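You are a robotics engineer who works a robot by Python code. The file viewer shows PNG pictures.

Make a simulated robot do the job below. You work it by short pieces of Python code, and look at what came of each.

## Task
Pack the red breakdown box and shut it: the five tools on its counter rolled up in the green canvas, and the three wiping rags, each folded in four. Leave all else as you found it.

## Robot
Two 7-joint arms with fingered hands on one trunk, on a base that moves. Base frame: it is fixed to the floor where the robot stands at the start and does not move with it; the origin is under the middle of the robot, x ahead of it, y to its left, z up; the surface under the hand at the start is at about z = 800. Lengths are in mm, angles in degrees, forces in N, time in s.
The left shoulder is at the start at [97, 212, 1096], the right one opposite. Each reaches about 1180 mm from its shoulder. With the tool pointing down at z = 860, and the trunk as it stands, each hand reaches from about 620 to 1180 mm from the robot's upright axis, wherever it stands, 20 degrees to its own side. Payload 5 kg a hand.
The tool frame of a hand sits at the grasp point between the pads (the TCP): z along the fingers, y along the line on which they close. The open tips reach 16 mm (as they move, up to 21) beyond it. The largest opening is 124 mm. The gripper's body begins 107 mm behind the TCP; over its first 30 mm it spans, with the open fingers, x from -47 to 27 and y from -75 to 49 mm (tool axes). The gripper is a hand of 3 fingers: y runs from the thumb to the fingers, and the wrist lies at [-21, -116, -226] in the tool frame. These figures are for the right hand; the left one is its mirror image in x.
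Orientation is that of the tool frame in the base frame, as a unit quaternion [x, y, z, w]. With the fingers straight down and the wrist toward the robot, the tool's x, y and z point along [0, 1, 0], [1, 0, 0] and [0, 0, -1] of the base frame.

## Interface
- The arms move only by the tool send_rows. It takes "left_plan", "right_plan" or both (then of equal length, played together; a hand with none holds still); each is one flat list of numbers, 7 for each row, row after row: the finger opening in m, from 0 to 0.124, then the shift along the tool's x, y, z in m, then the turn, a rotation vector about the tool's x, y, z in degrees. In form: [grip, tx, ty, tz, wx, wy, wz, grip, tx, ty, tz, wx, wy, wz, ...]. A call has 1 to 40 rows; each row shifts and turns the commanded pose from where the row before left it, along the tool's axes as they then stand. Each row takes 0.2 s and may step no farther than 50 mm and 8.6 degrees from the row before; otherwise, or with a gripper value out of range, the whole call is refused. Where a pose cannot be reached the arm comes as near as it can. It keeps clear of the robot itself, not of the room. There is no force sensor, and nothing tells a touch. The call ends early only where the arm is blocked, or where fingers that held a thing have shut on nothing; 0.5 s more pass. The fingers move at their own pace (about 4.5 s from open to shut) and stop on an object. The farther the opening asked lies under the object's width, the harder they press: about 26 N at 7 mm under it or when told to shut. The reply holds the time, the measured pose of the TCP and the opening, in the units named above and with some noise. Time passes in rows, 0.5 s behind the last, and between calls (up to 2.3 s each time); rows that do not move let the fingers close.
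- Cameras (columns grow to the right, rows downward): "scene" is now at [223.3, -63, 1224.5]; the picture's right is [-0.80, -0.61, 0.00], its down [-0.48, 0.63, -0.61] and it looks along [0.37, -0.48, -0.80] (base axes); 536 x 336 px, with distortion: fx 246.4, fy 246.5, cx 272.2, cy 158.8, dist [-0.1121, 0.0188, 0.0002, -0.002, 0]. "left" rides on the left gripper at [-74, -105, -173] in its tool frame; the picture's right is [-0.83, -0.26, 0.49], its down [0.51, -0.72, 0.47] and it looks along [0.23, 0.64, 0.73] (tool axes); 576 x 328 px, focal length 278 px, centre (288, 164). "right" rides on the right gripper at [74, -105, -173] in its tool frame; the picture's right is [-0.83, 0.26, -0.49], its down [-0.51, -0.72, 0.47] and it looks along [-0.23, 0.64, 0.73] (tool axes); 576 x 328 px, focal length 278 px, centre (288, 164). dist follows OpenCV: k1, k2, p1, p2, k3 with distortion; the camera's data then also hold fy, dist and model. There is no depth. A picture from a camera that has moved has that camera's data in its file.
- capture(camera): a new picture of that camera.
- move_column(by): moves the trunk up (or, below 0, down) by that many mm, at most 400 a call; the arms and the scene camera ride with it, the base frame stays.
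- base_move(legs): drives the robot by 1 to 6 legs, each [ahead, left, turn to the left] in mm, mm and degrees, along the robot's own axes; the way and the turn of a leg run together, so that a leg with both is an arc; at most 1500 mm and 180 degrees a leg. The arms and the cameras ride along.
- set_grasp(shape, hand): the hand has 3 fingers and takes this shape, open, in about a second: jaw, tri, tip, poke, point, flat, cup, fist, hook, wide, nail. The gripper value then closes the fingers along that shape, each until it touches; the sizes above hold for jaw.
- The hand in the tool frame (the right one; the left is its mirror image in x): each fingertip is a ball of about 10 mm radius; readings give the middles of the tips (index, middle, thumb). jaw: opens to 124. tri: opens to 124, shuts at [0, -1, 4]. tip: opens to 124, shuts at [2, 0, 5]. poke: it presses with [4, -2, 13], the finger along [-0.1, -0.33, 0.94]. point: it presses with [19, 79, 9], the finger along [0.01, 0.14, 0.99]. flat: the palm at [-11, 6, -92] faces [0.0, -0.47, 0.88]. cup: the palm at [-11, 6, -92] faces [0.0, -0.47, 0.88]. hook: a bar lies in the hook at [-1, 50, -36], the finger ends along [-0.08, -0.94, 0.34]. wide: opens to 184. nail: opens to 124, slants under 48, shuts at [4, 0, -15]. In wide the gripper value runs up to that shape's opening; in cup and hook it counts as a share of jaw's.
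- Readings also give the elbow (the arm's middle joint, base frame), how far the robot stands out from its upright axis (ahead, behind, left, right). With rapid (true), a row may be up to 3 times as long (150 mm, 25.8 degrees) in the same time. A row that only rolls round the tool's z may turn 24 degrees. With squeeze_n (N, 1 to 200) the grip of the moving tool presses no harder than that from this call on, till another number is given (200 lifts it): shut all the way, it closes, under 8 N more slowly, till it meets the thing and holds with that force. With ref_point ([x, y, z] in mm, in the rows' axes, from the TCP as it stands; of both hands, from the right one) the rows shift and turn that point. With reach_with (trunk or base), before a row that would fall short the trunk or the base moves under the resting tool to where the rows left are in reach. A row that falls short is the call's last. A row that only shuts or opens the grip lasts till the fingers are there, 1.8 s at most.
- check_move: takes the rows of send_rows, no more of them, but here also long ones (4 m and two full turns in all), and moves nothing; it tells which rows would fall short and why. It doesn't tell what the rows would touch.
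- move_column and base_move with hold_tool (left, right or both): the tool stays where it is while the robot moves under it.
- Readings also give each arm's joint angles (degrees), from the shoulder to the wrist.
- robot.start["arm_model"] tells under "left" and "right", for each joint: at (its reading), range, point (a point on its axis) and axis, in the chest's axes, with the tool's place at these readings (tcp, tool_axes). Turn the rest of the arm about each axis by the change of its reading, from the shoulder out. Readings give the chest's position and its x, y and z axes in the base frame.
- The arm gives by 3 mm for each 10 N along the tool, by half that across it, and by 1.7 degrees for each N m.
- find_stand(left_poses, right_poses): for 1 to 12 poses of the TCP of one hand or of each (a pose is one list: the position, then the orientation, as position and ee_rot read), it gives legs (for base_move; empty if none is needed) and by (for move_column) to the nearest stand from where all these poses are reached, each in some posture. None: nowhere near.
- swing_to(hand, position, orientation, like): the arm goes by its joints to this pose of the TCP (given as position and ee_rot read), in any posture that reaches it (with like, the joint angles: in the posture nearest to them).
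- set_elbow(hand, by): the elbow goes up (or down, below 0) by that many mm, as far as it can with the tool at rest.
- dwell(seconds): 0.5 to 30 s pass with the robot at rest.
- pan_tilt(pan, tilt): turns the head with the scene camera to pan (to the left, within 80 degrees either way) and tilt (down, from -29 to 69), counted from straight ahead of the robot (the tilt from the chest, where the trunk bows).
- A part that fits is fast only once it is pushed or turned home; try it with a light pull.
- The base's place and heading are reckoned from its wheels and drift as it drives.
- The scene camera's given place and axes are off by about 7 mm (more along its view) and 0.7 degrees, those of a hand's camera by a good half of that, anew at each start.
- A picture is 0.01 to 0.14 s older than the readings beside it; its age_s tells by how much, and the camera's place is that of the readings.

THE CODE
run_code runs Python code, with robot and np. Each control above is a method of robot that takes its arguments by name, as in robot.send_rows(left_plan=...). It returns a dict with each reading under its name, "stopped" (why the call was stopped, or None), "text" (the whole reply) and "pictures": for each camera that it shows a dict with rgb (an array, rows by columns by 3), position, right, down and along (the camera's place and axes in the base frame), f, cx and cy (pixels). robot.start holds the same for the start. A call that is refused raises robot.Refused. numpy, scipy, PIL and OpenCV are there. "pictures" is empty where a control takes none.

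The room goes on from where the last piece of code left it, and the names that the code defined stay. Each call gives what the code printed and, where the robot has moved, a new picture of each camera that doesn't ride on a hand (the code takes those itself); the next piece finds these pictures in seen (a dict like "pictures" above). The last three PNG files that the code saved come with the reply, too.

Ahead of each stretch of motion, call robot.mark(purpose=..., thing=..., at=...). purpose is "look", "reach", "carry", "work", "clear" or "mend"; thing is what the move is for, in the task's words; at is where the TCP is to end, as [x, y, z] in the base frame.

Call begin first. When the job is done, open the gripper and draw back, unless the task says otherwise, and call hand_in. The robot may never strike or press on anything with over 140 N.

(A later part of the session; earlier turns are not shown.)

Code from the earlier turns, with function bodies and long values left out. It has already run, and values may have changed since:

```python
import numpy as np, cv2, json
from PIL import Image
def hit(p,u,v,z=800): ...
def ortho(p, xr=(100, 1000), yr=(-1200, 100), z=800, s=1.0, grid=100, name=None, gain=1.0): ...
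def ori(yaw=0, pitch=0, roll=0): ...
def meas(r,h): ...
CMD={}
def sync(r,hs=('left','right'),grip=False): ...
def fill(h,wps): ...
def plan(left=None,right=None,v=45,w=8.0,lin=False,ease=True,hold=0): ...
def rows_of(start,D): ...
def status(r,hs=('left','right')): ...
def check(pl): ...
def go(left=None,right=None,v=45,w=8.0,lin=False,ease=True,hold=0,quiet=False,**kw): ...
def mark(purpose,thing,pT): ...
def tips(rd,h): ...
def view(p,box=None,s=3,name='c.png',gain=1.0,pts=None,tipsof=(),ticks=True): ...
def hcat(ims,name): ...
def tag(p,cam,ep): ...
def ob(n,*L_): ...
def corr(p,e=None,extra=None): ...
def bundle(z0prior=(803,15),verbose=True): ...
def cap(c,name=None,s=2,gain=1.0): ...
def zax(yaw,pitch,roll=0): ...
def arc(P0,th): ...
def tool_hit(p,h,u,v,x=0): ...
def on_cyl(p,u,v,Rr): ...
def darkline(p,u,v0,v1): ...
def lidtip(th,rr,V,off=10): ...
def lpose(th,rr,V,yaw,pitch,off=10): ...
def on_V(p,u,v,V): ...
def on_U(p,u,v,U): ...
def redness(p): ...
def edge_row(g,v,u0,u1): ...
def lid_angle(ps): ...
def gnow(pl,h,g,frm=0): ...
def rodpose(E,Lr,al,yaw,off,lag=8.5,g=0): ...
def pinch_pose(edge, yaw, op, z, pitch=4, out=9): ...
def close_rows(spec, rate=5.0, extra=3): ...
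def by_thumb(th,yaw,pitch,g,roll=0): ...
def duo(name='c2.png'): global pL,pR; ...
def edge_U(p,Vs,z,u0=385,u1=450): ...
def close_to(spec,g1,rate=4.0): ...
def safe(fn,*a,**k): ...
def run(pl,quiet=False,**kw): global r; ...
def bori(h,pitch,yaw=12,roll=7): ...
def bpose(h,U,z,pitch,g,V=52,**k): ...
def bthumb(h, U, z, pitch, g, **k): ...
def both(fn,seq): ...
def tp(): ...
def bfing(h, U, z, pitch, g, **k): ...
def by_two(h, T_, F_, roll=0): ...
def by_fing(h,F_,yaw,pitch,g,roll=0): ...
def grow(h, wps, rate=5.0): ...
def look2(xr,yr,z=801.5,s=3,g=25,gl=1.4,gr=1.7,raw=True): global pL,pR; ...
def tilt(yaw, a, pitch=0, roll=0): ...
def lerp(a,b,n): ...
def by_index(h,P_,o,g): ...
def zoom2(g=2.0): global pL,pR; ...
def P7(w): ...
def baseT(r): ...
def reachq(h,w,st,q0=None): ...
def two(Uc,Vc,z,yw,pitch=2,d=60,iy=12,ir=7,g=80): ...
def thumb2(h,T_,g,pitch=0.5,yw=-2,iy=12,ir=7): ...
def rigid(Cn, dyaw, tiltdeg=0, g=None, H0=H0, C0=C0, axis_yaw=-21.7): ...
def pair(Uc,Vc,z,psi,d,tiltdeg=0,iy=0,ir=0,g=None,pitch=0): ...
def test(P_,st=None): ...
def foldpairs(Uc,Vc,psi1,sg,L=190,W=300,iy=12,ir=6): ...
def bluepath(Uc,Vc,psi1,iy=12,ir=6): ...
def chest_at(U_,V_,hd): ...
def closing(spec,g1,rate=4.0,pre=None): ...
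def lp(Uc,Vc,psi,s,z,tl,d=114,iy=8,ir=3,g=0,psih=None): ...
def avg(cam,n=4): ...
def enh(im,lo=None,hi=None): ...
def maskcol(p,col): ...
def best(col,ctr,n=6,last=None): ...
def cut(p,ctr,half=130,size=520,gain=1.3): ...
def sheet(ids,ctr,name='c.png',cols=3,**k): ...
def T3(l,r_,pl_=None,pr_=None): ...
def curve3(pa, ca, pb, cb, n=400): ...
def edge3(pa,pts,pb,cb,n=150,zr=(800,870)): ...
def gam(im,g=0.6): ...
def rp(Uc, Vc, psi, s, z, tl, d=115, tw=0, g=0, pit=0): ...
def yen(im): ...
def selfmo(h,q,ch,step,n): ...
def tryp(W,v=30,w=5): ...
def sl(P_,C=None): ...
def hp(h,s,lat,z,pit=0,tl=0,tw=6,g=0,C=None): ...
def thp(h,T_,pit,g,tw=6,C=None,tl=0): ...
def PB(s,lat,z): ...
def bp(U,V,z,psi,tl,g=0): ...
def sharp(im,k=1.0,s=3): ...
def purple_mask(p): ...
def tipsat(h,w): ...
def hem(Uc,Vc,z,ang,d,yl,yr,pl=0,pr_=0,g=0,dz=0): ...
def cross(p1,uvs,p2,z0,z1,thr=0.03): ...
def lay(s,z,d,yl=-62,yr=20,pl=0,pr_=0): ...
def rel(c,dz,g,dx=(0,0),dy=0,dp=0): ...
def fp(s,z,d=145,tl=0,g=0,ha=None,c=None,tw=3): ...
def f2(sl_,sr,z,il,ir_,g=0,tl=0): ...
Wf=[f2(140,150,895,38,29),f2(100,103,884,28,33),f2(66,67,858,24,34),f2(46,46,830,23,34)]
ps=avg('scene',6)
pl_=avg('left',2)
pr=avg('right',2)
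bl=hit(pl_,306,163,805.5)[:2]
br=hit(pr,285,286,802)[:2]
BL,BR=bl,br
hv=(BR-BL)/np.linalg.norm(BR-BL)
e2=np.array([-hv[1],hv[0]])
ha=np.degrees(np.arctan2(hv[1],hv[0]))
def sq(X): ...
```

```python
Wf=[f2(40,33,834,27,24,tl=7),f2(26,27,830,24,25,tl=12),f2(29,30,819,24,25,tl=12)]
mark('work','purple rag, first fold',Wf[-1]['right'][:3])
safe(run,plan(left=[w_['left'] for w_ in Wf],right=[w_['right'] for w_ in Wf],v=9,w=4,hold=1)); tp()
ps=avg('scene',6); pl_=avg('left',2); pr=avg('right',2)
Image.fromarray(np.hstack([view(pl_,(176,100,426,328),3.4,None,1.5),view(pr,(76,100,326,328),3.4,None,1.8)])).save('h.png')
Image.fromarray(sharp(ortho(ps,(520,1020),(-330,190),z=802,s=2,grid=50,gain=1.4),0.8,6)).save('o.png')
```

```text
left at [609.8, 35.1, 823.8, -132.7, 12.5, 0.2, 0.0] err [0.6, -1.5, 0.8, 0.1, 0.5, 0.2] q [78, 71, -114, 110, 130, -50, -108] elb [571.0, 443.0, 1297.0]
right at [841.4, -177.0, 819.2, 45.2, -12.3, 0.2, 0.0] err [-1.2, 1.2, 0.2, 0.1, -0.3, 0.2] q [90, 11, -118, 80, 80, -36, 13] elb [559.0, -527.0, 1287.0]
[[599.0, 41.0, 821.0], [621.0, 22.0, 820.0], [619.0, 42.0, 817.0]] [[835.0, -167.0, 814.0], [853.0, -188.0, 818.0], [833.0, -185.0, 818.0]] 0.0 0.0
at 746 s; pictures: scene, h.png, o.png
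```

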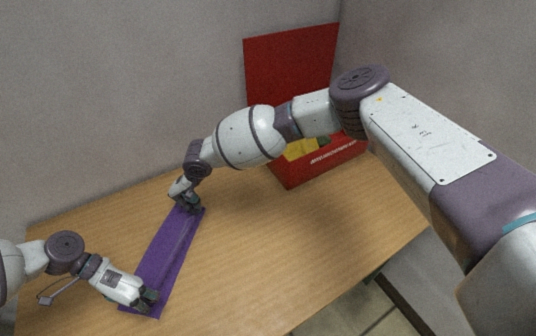

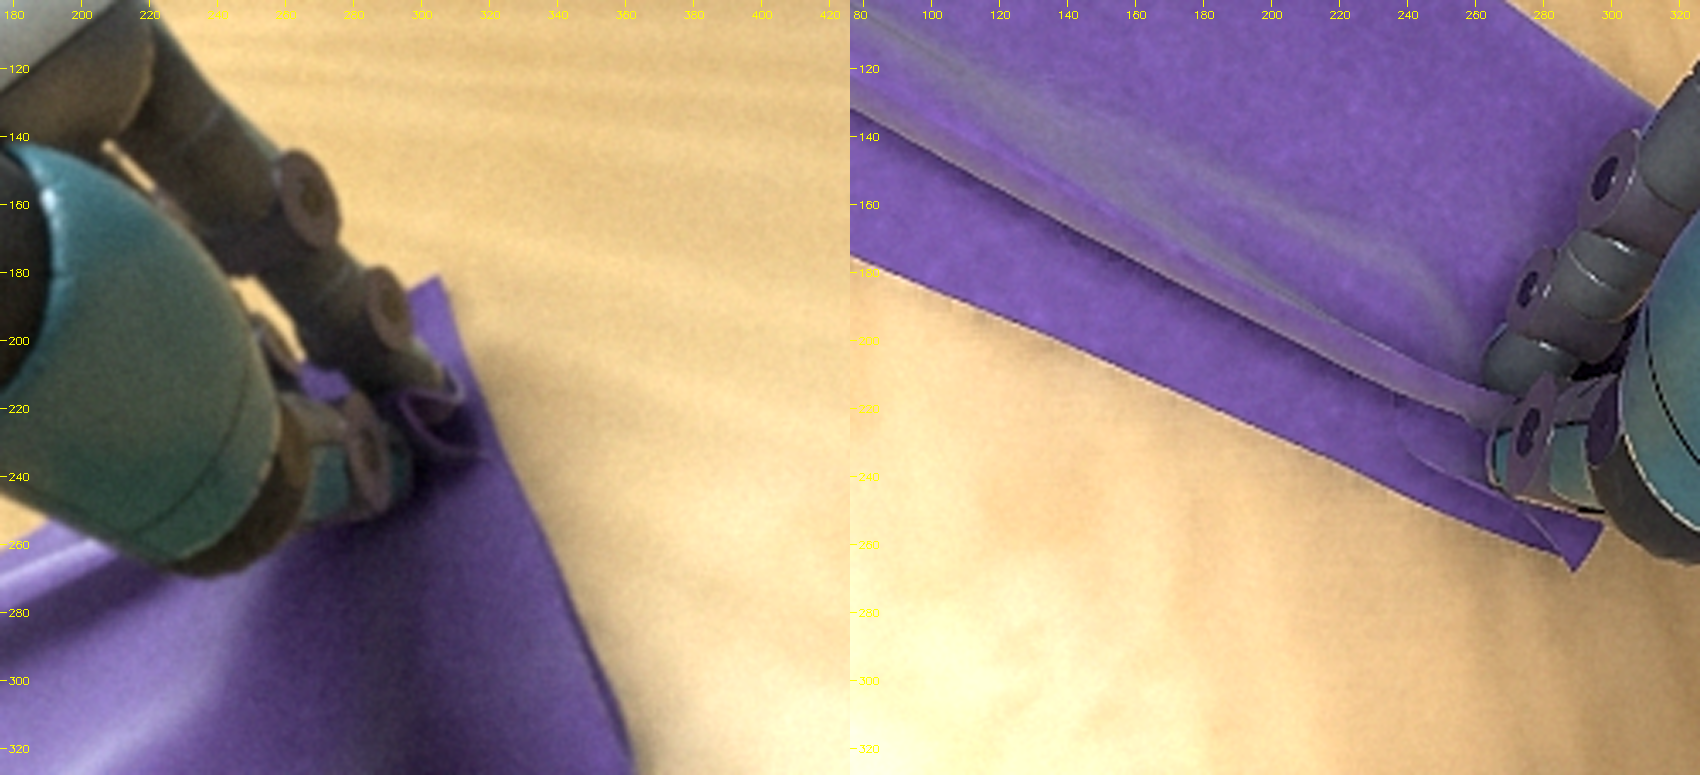

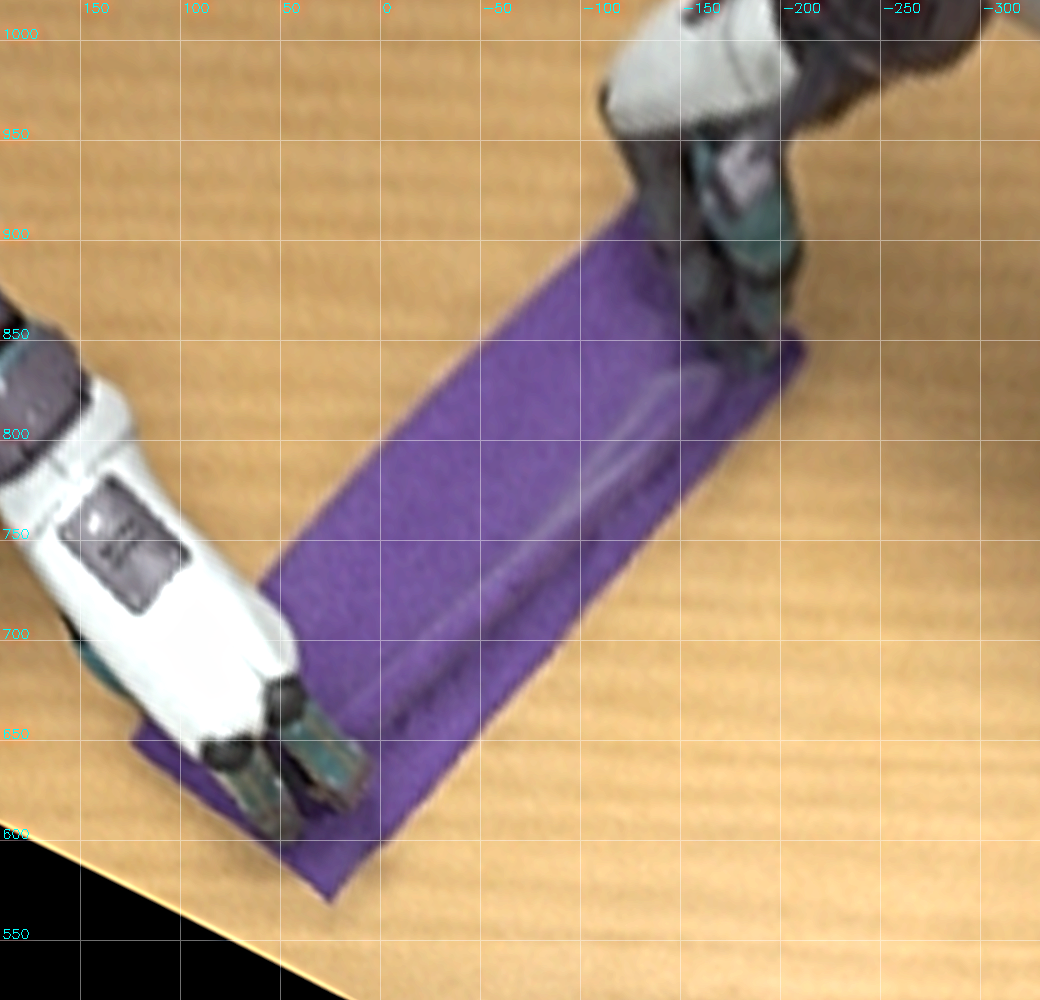

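```python
bl=hit(pl_,305,181,805.5)[:2]; br=hit(pr,289,264,802)[:2]; print(bl,br,np.linalg.norm(bl-br))
BL=bl; BR=np.array([843,-213.])
hv=(BR-BL)/np.linalg.norm(BR-BL); e2=np.array([-hv[1],hv[0]]); ha=np.degrees(np.arctan2(hv[1],hv[0])); print(ha)
print('hands',sq(CMD['left']),sq(CMD['right']))
Wf=[f2(44,36,835,26,27,tl=20),f2(44,42,852,27,28,tl=28)]
pl=tryp(Wf,9,4)
mark('mend','purple rag hem',Wf[-1]['right'][:3])
safe(run,plan(left=[w_['left'] for w_ in Wf],right=[w_['right'] for w_ in Wf],v=9,w=4,hold=1)); tp()
ps=avg('scene',6); pl_=avg('left',2); pr=avg('right',2)
Image.fromarray(np.hstack([view(pl_,(76,100,376,328),2.8,None,1.5),view(pr,(26,100,326,328),2.8,None,1.8)])).save('h.png')
Image.fromarray(sharp(ortho(ps,(520,1020),(-330,190),z=802,s=2,grid=50,gain=1.4),0.8,6)).save('o.png')
```

```text
[562.8216382   18.94978869] [ 838.13544536 -212.0400688 ] 359.38003099352557
-39.62015884051755
hands [43, 24] [27, 341]
6 every row is in reach
left at [612.0, 35.4, 855.7, -129.3, 28.2, 0.2, 0.0] err [0.4, -0.2, -0.3, 0.3, 0.2, 0.2] q [74, 72, -110, 104, 150, -60, -123] elb [559.0, 452.0, 1290.0]
right at [847.7, -161.9, 851.5, 48.7, -28.1, -0.1, 0.0] err [-0.5, 0.9, -0.5, 0.4, -0.1, -0.1] q [92, 1, -116, 70, 92, -54, 2] elb [589.0, -455.0, 1305.0]
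[[600.0, 40.0, 854.0], [623.0, 23.0, 853.0], [619.0, 41.0, 846.0]] [[840.0, -154.0, 846.0], [860.0, -173.0, 850.0], [840.0, -171.0, 854.0]] 0.0 0.0
at 748 s; pictures: scene, h.png, o.png
```

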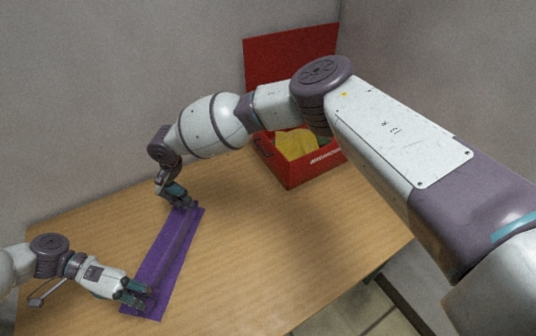

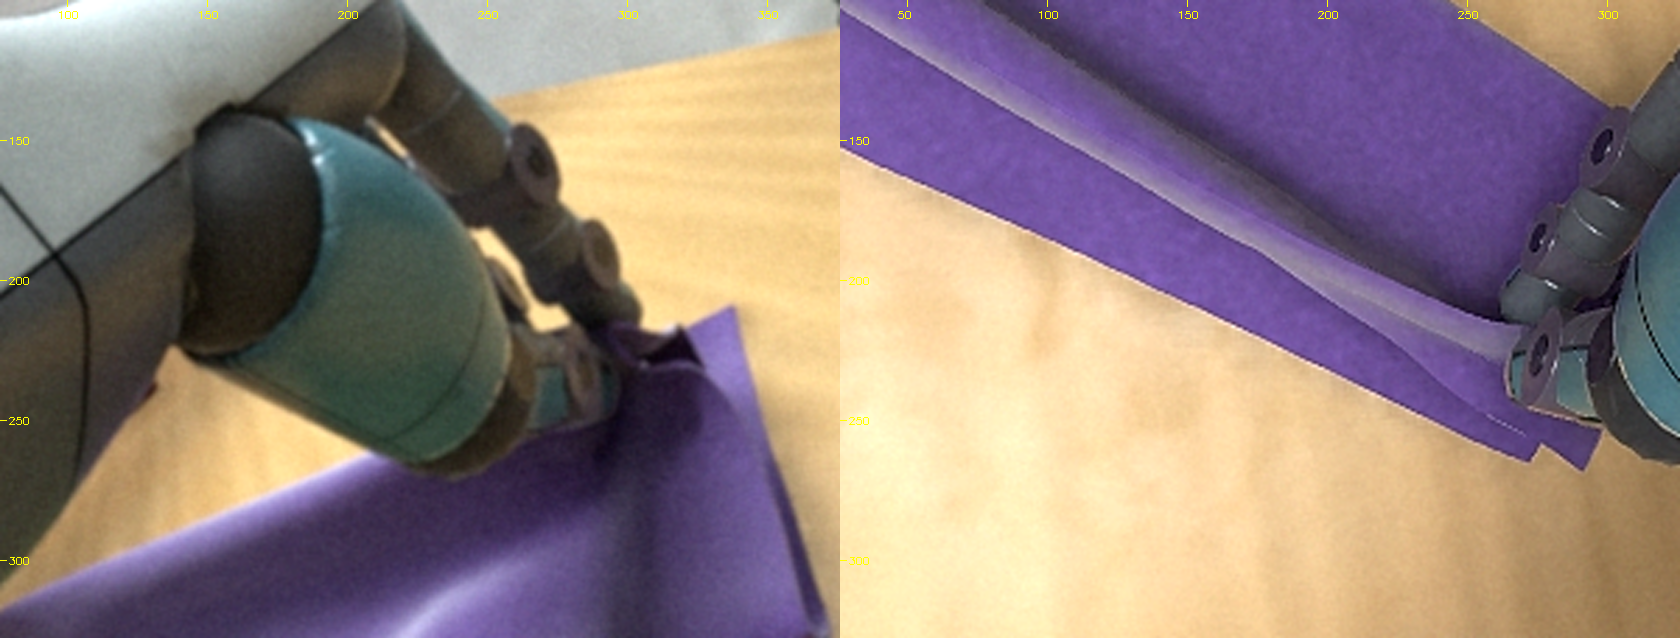

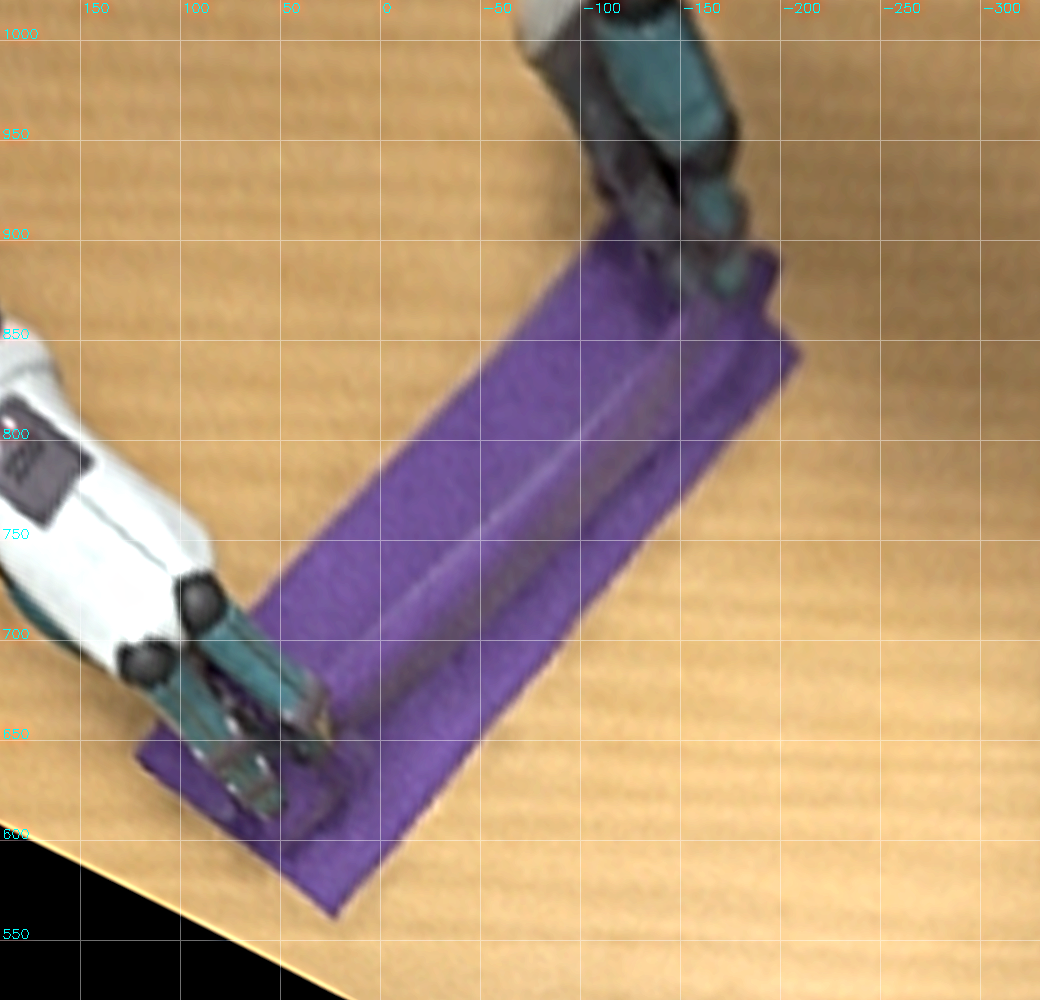

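```python
Wf=[f2(4,2,850,27,28,tl=20)]
mark('mend','purple rag hem',Wf[-1]['right'][:3])
safe(run,plan(left=[w_['left'] for w_ in Wf],right=[w_['right'] for w_ in Wf],v=9,w=4,hold=1)); tp()
ps=avg('scene',6); pl_=avg('left',2); pr=avg('right',2)
Image.fromarray(np.hstack([view(pl_,(76,100,376,328),2.8,None,1.5),view(pr,(26,100,326,328),2.8,None,1.8)])).save('h.png')
Image.fromarray(sharp(ortho(ps,(500,1000),(-330,190),z=802,s=2,grid=50,gain=1.4),0.8,6)).save('o.png')
```

```text
left at [587.3, 3.8, 853.7, -129.5, 20.3, 0.0, 0.0] err [1.2, -1.0, -0.3, 0.1, 0.3, 0.0] q [76, 72, -111, 112, 138, -50, -111] elb [563.0, 449.0, 1294.0]
right at [821.8, -193.3, 849.4, 48.7, -20.5, -0.0, 0.0] err [-1.0, 0.3, -0.6, 0.4, -0.5, -0.0] q [93, 10, -118, 82, 86, -45, 7] elb [565.0, -523.0, 1315.0]
[[576.0, 9.0, 851.0], [599.0, -9.0, 850.0], [595.0, 10.0, 845.0]] [[815.0, -184.0, 844.0], [834.0, -204.0, 848.0], [813.0, -202.0, 850.0]] 0.0 0.0
at 750 s; pictures: scene, h.png, o.png
```

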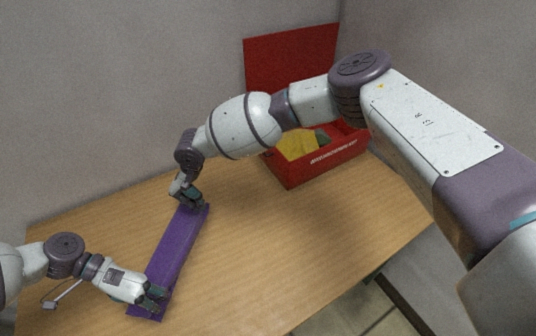

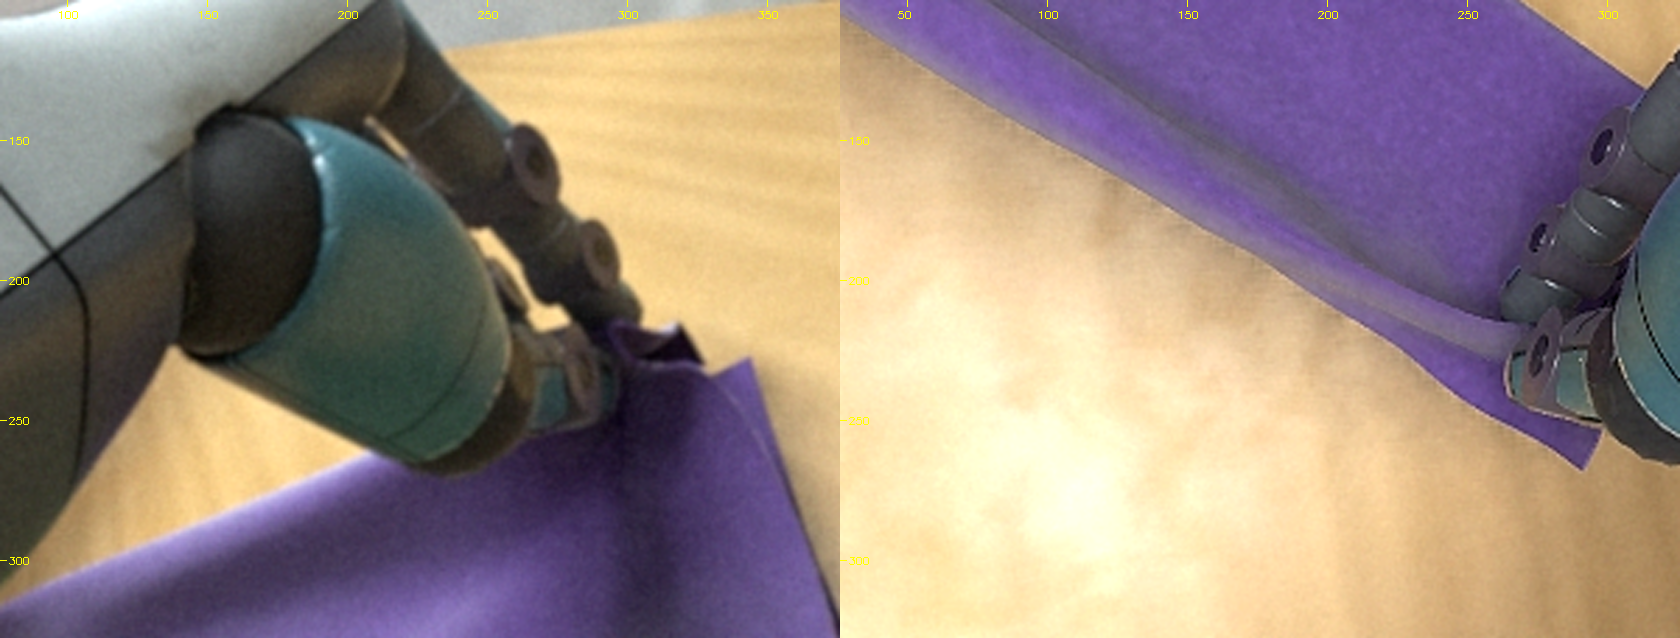

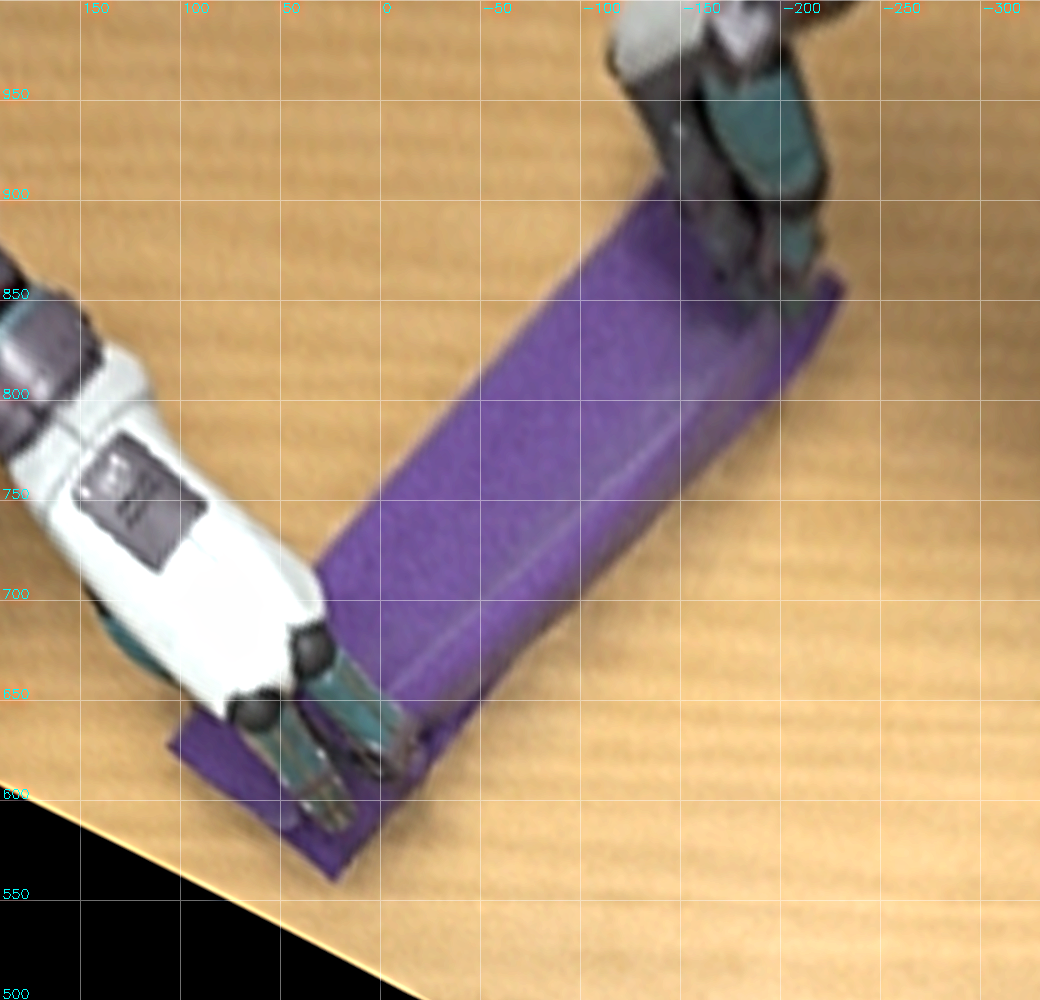

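```python
Wf=[f2(4,2,834,27,28,tl=20),f2(22,20,826,26,27,tl=18),f2(43,41,821,26,27,tl=14)]
mark('mend','purple rag hem',Wf[-1]['right'][:3])
safe(run,plan(left=[w_['left'] for w_ in Wf],right=[w_['right'] for w_ in Wf],v=7,w=4,hold=1)); tp()
ps=avg('scene',6); pl_=avg('left',2); pr=avg('right',2)
Image.fromarray(np.hstack([view(pl_,(76,100,376,328),2.8,None,1.5),view(pr,(26,100,326,328),2.8,None,1.8)])).save('h.png')
Image.fromarray(sharp(ortho(ps,(500,1000),(-330,190),z=802,s=2,grid=50,gain=1.4),0.8,6)).save('o.png')
```

```text
left at [610.9, 35.0, 824.8, -129.5, 13.8, 0.1, 0.0] err [0.6, -0.5, -0.2, 0.2, -0.2, 0.1] q [78, 72, -114, 110, 133, -48, -109] elb [566.0, 448.0, 1298.0]
right at [847.8, -163.5, 820.8, 48.5, -14.0, -0.0, 0.0] err [-0.5, 0.7, -0.2, 0.1, 0.0, -0.0] q [89, 8, -116, 77, 84, -38, 7] elb [566.0, -508.0, 1283.0]
[[600.0, 41.0, 822.0], [623.0, 23.0, 821.0], [620.0, 42.0, 817.0]] [[841.0, -154.0, 815.0], [860.0, -174.0, 819.0], [839.0, -172.0, 820.0]] 0.0 0.0
at 753 s; pictures: scene, h.png, o.png
```

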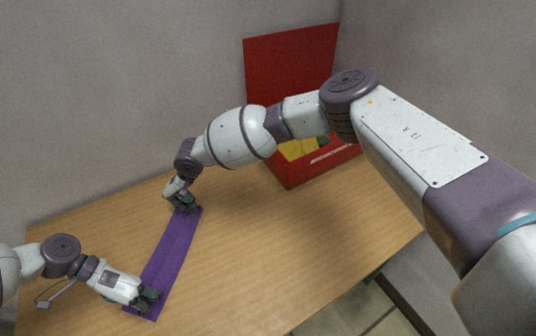

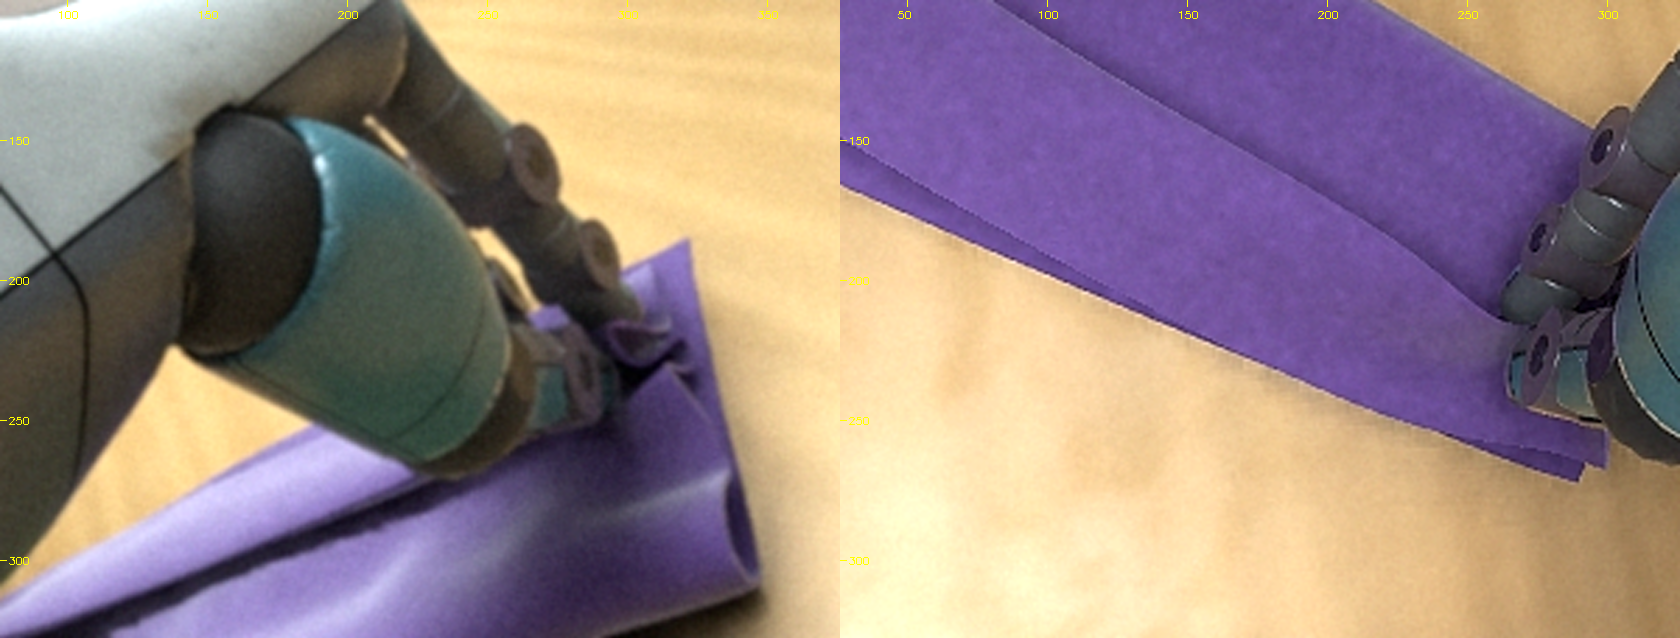

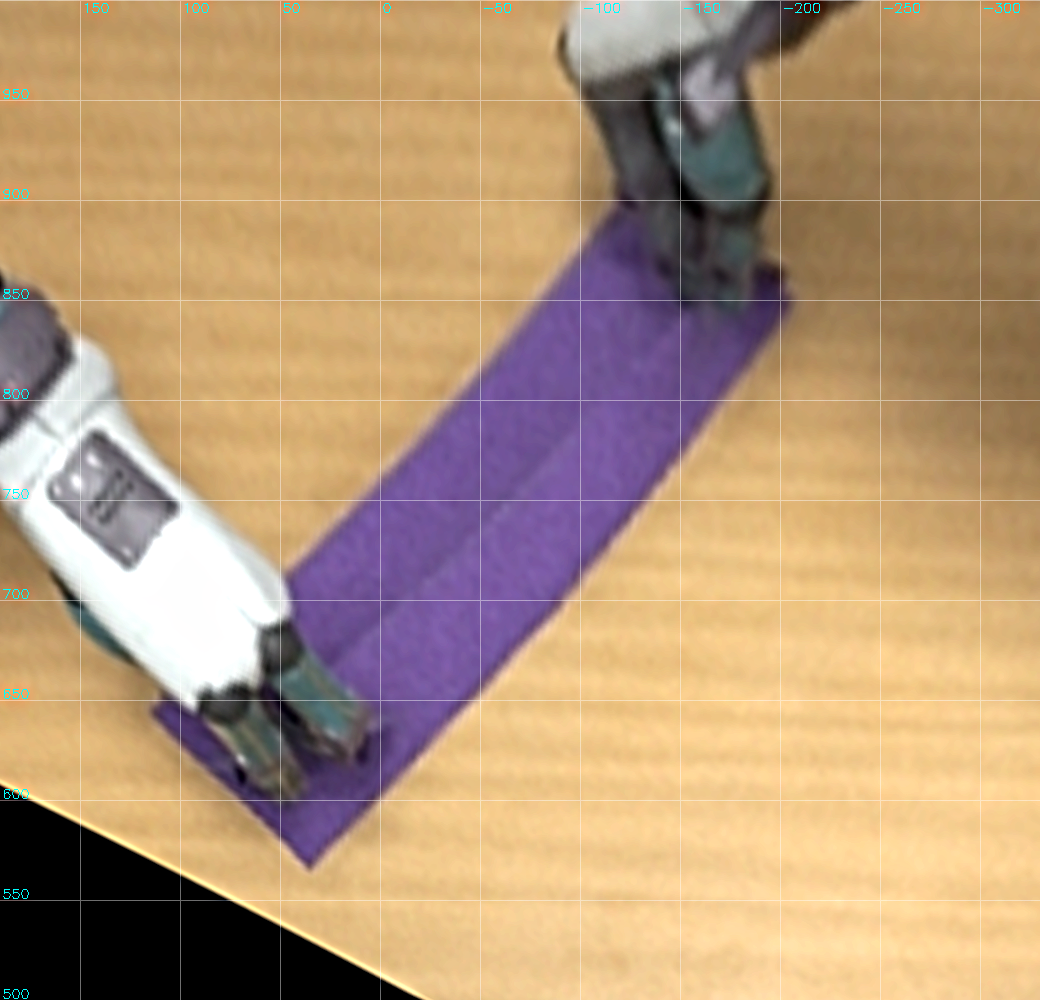

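```python
def near_pose(h,P_,yaw,g,dzfar=1.5):
    # P_: near tip centre (cmd); far tip dzfar higher
    a=np.degrees(np.arctan2(dzfar+1.0*(1 if h=='right' else -1),g+19.2))
    if h=='right': return np.array(by_thumb(P_,yaw,a,g))
    return np.array([*(np.array(P_,float)-ori(yaw,-a,0)@[0,g/2+9.7,4.8]),yaw,-a,0,g])
for h,yaw in (('left',CMD['left'][3]),('right',CMD['right'][3])):
    w_=near_pose(h,[0,0,0],yaw,40); print(h,w_.round(1),tipsat(h,w_).round(1).tolist())
NL=np.r_[BL+e2*33+hv*26,814.0]; NR=np.r_[BR+e2*31-hv*27,808.8]
yL,yR=CMD['left'][3],CMD['right'][3]
def npz(h,N_,y,g,gc,dz=0):
    w_=near_pose(h,N_+[0,0,dz],y,g); w_[4]=np.clip(w_[4],-2,2.5); w_[6]=gc; return w_
mark('work','purple rag, smoothing',near_pose('right',NR,yR,46)[:3])
safe(go,left=[npz('left',NL,yL,0,0,0.5)],right=[npz('right',NR,yR,0,0,0.5)],v=5,w=5,hold=1); tp()
```

```text
left [  18.9   22.8    5.1 -129.6   -0.5    0.    40. ] [[-6.6, 5.5, 0.0], [12.3, -10.2, 0.0], [37.7, 45.6, 1.5]]
right [19.5 21.9  5.  48.4  2.4  0.  40. ] [[32.9, 50.0, 1.5], [51.3, 33.6, 1.5], [0.0, 0.0, 0.0]]
left at [609.8, 33.8, 821.1, -129.5, -1.2, 0.4, 0.0] err [-0.2, -1.4, 1.5, 0.1, 0.3, 0.4] q [86, 71, -122, 118, 108, -41, -85] elb [580.0, 441.0, 1316.0]
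right at [846.5, -164.8, 817.5, 48.4, 2.2, 0.3, 0.0] err [-1.4, 0.5, 3.2, -0.0, -0.3, 0.3] q [86, 16, -115, 84, 70, -22, 14] elb [531.0, -565.0, 1258.0]
[[599.0, 40.0, 818.0], [622.0, 22.0, 817.0], [619.0, 42.0, 817.0]] [[841.0, -154.0, 813.0], [859.0, -175.0, 816.0], [839.0, -173.0, 813.0]] 0.0 0.0
at 755 s; pictures: scene
```

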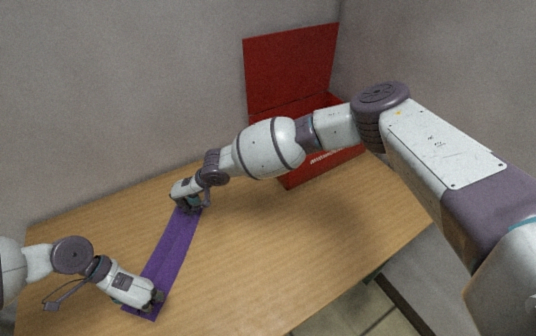

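```python
NL[2]=813.2; NR[2]=809.3
gs=[4,8,12,16,20,24,28,32,36,40,44,48,48,48]; ga=[0,2,6,10,14,18,22,26,30,34,38,42,46,48]
DL=np.array([npz('left',NL,yL,a,g) for a,g in zip(ga,gs)]); DR=np.array([npz('right',NR,yR,a,g) for a,g in zip(ga,gs)])
safe(run,{'left':DL,'right':DR}); tp()
ps=avg('scene',6); pl_=avg('left',2); pr=avg('right',2)
Image.fromarray(np.hstack([view(pl_,(76,100,376,328),2.8,None,1.5),view(pr,(26,60,326,288),2.8,None,1.8)])).save('h.png')
Image.fromarray(sharp(ortho(ps,(500,1000),(-330,190),z=802,s=2,grid=50,gain=1.4),0.8,6)).save('o.png')
```

```text
left at [625.5, 53.2, 820.5, -129.6, -0.4, 0.3, 41.2] err [0.2, -0.6, 2.2, -0.0, -0.0, 0.3] q [85, 72, -120, 115, 112, -44, -91] elb [570.0, 449.0, 1316.0]
right at [862.3, -146.2, 817.3, 48.4, 1.6, 0.2, 45.5] err [-1.8, 0.7, 3.0, -0.0, -0.5, 0.2] q [86, 13, -115, 81, 73, -23, 12] elb [543.0, -543.0, 1256.0]
[[600.0, 35.0, 815.0], [618.0, 19.0, 816.0], [644.0, 75.0, 818.0]] [[874.0, -121.0, 813.0], [894.0, -134.0, 815.0], [840.0, -171.0, 814.0]] 41.2 45.5
at 759 s; pictures: scene, h.png, o.png
```

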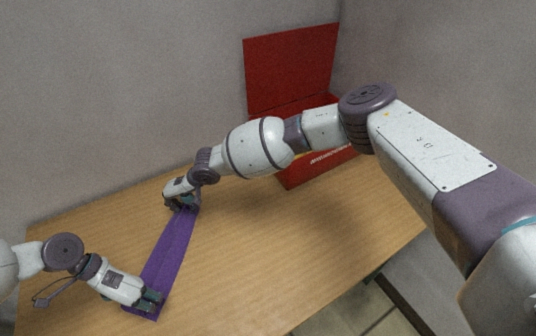

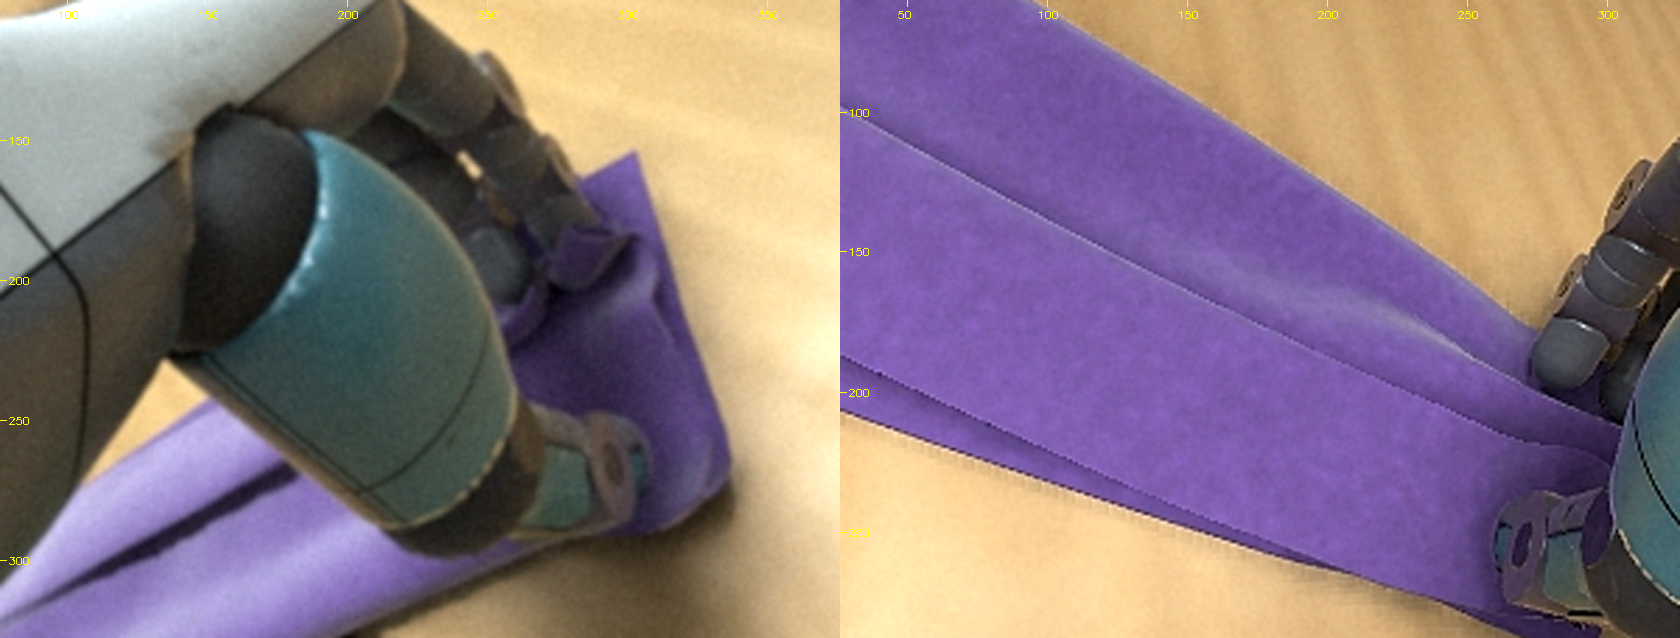

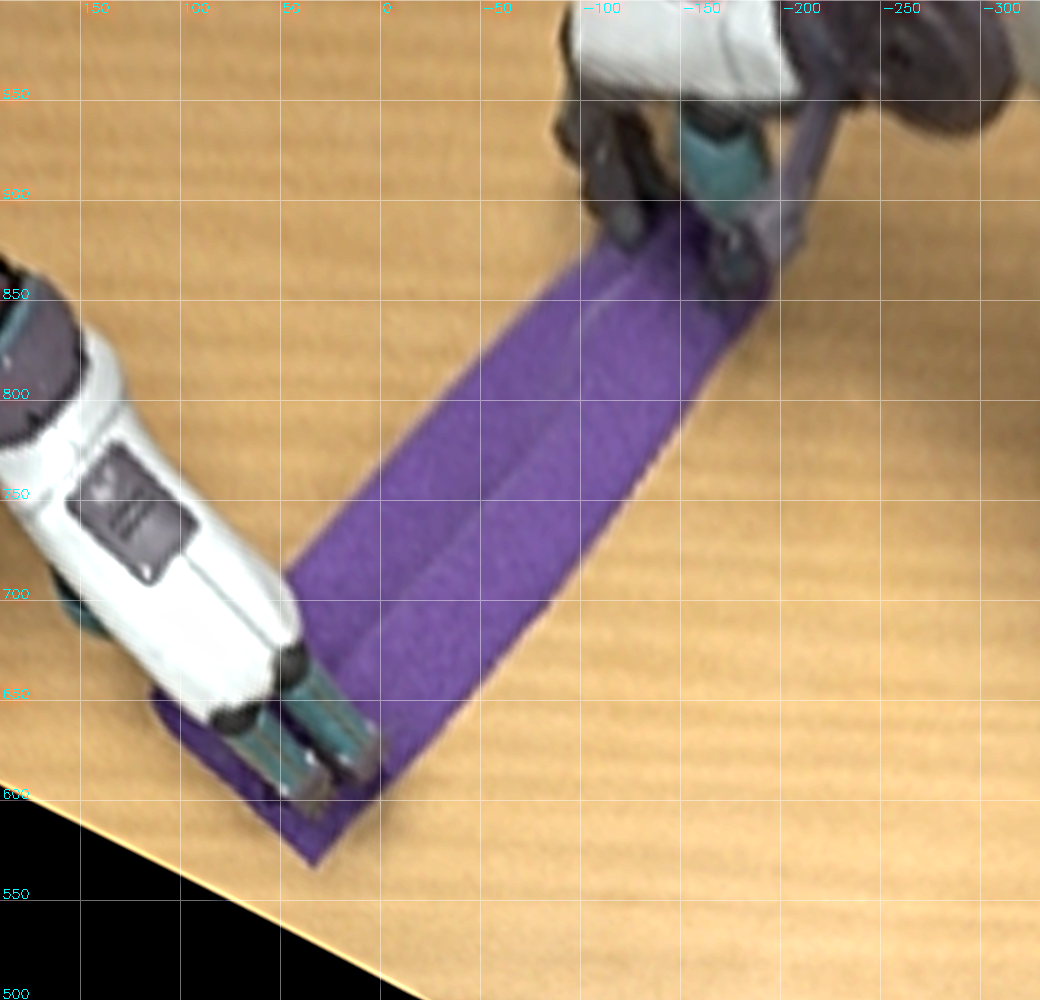

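```python
def at(h,s,lat,z,g,pit=0,dy=0):
    c=BL+e2*s+hv*lat
    return [c[0],c[1],z+4*(h=='left'),(ha-90 if h=='left' else ha+88)+dy,pit,0,g]
print(sq(CMD['left']),sq(CMD['right']))
WL=[at('left',67,26,830,46),at('left',62,50,858,50),at('left',55,85,862,52)]
WR=[at('right',64,336,830,48),at('right',60,312,858,50),at('right',55,280,862,52)]
mark('reach','purple rag pleat',WR[-1][:3])
pl=plan(left=WL,right=WR,v=16,w=4,hold=1); check(pl); safe(run,pl)
ps=avg('scene',6); pl_=avg('left',3); pr=avg('right',3)
Image.fromarray(sharp(view(pl_,(76,100,476,328),3.4,None,1.5),0.8,5)).save('l.png')
Image.fromarray(sharp(view(pr,(0,60,400,328),3.4,None,1.8),0.8,5)).save('r.png')
Image.fromarray(sharp(ortho(ps,(500,1000),(-330,190),z=802,s=2,grid=50,gain=1.4),0.8,6)).save('o.png')
```

```text
[67, 26] [64, 338]
check(8 rows): every row is in reach
left fingertips at the last pose, as now bent (base frame): [[586.0, -245.0, 861.0], [600.0, -265.0, 861.0], [651.0, -218.0, 863.0]]
right fingertips at the last pose, as now bent (base frame): [[733.0, -386.0, 857.0], [745.0, -405.0, 856.0], [690.0, -416.0, 858.0]]
left at [664.7, 7.2, 866.8, -129.6, 0.0, 0.4, 50.2] err [1.3, 0.1, 0.8, -0.0, 0.0, 0.4] q [89, 69, -117, 114, 114, -48, -86] elb [597.0, 427.0, 1325.0]
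right at [812.6, -116.5, 861.6, 48.5, -0.3, -0.0, 49.8] err [-1.0, 0.8, -0.4, 0.1, -0.3, -0.0] q [88, 15, -112, 92, 61, -31, 26] elb [540.0, -557.0, 1276.0]
at 761 s; pictures: scene, l.png, r.png, o.png
```

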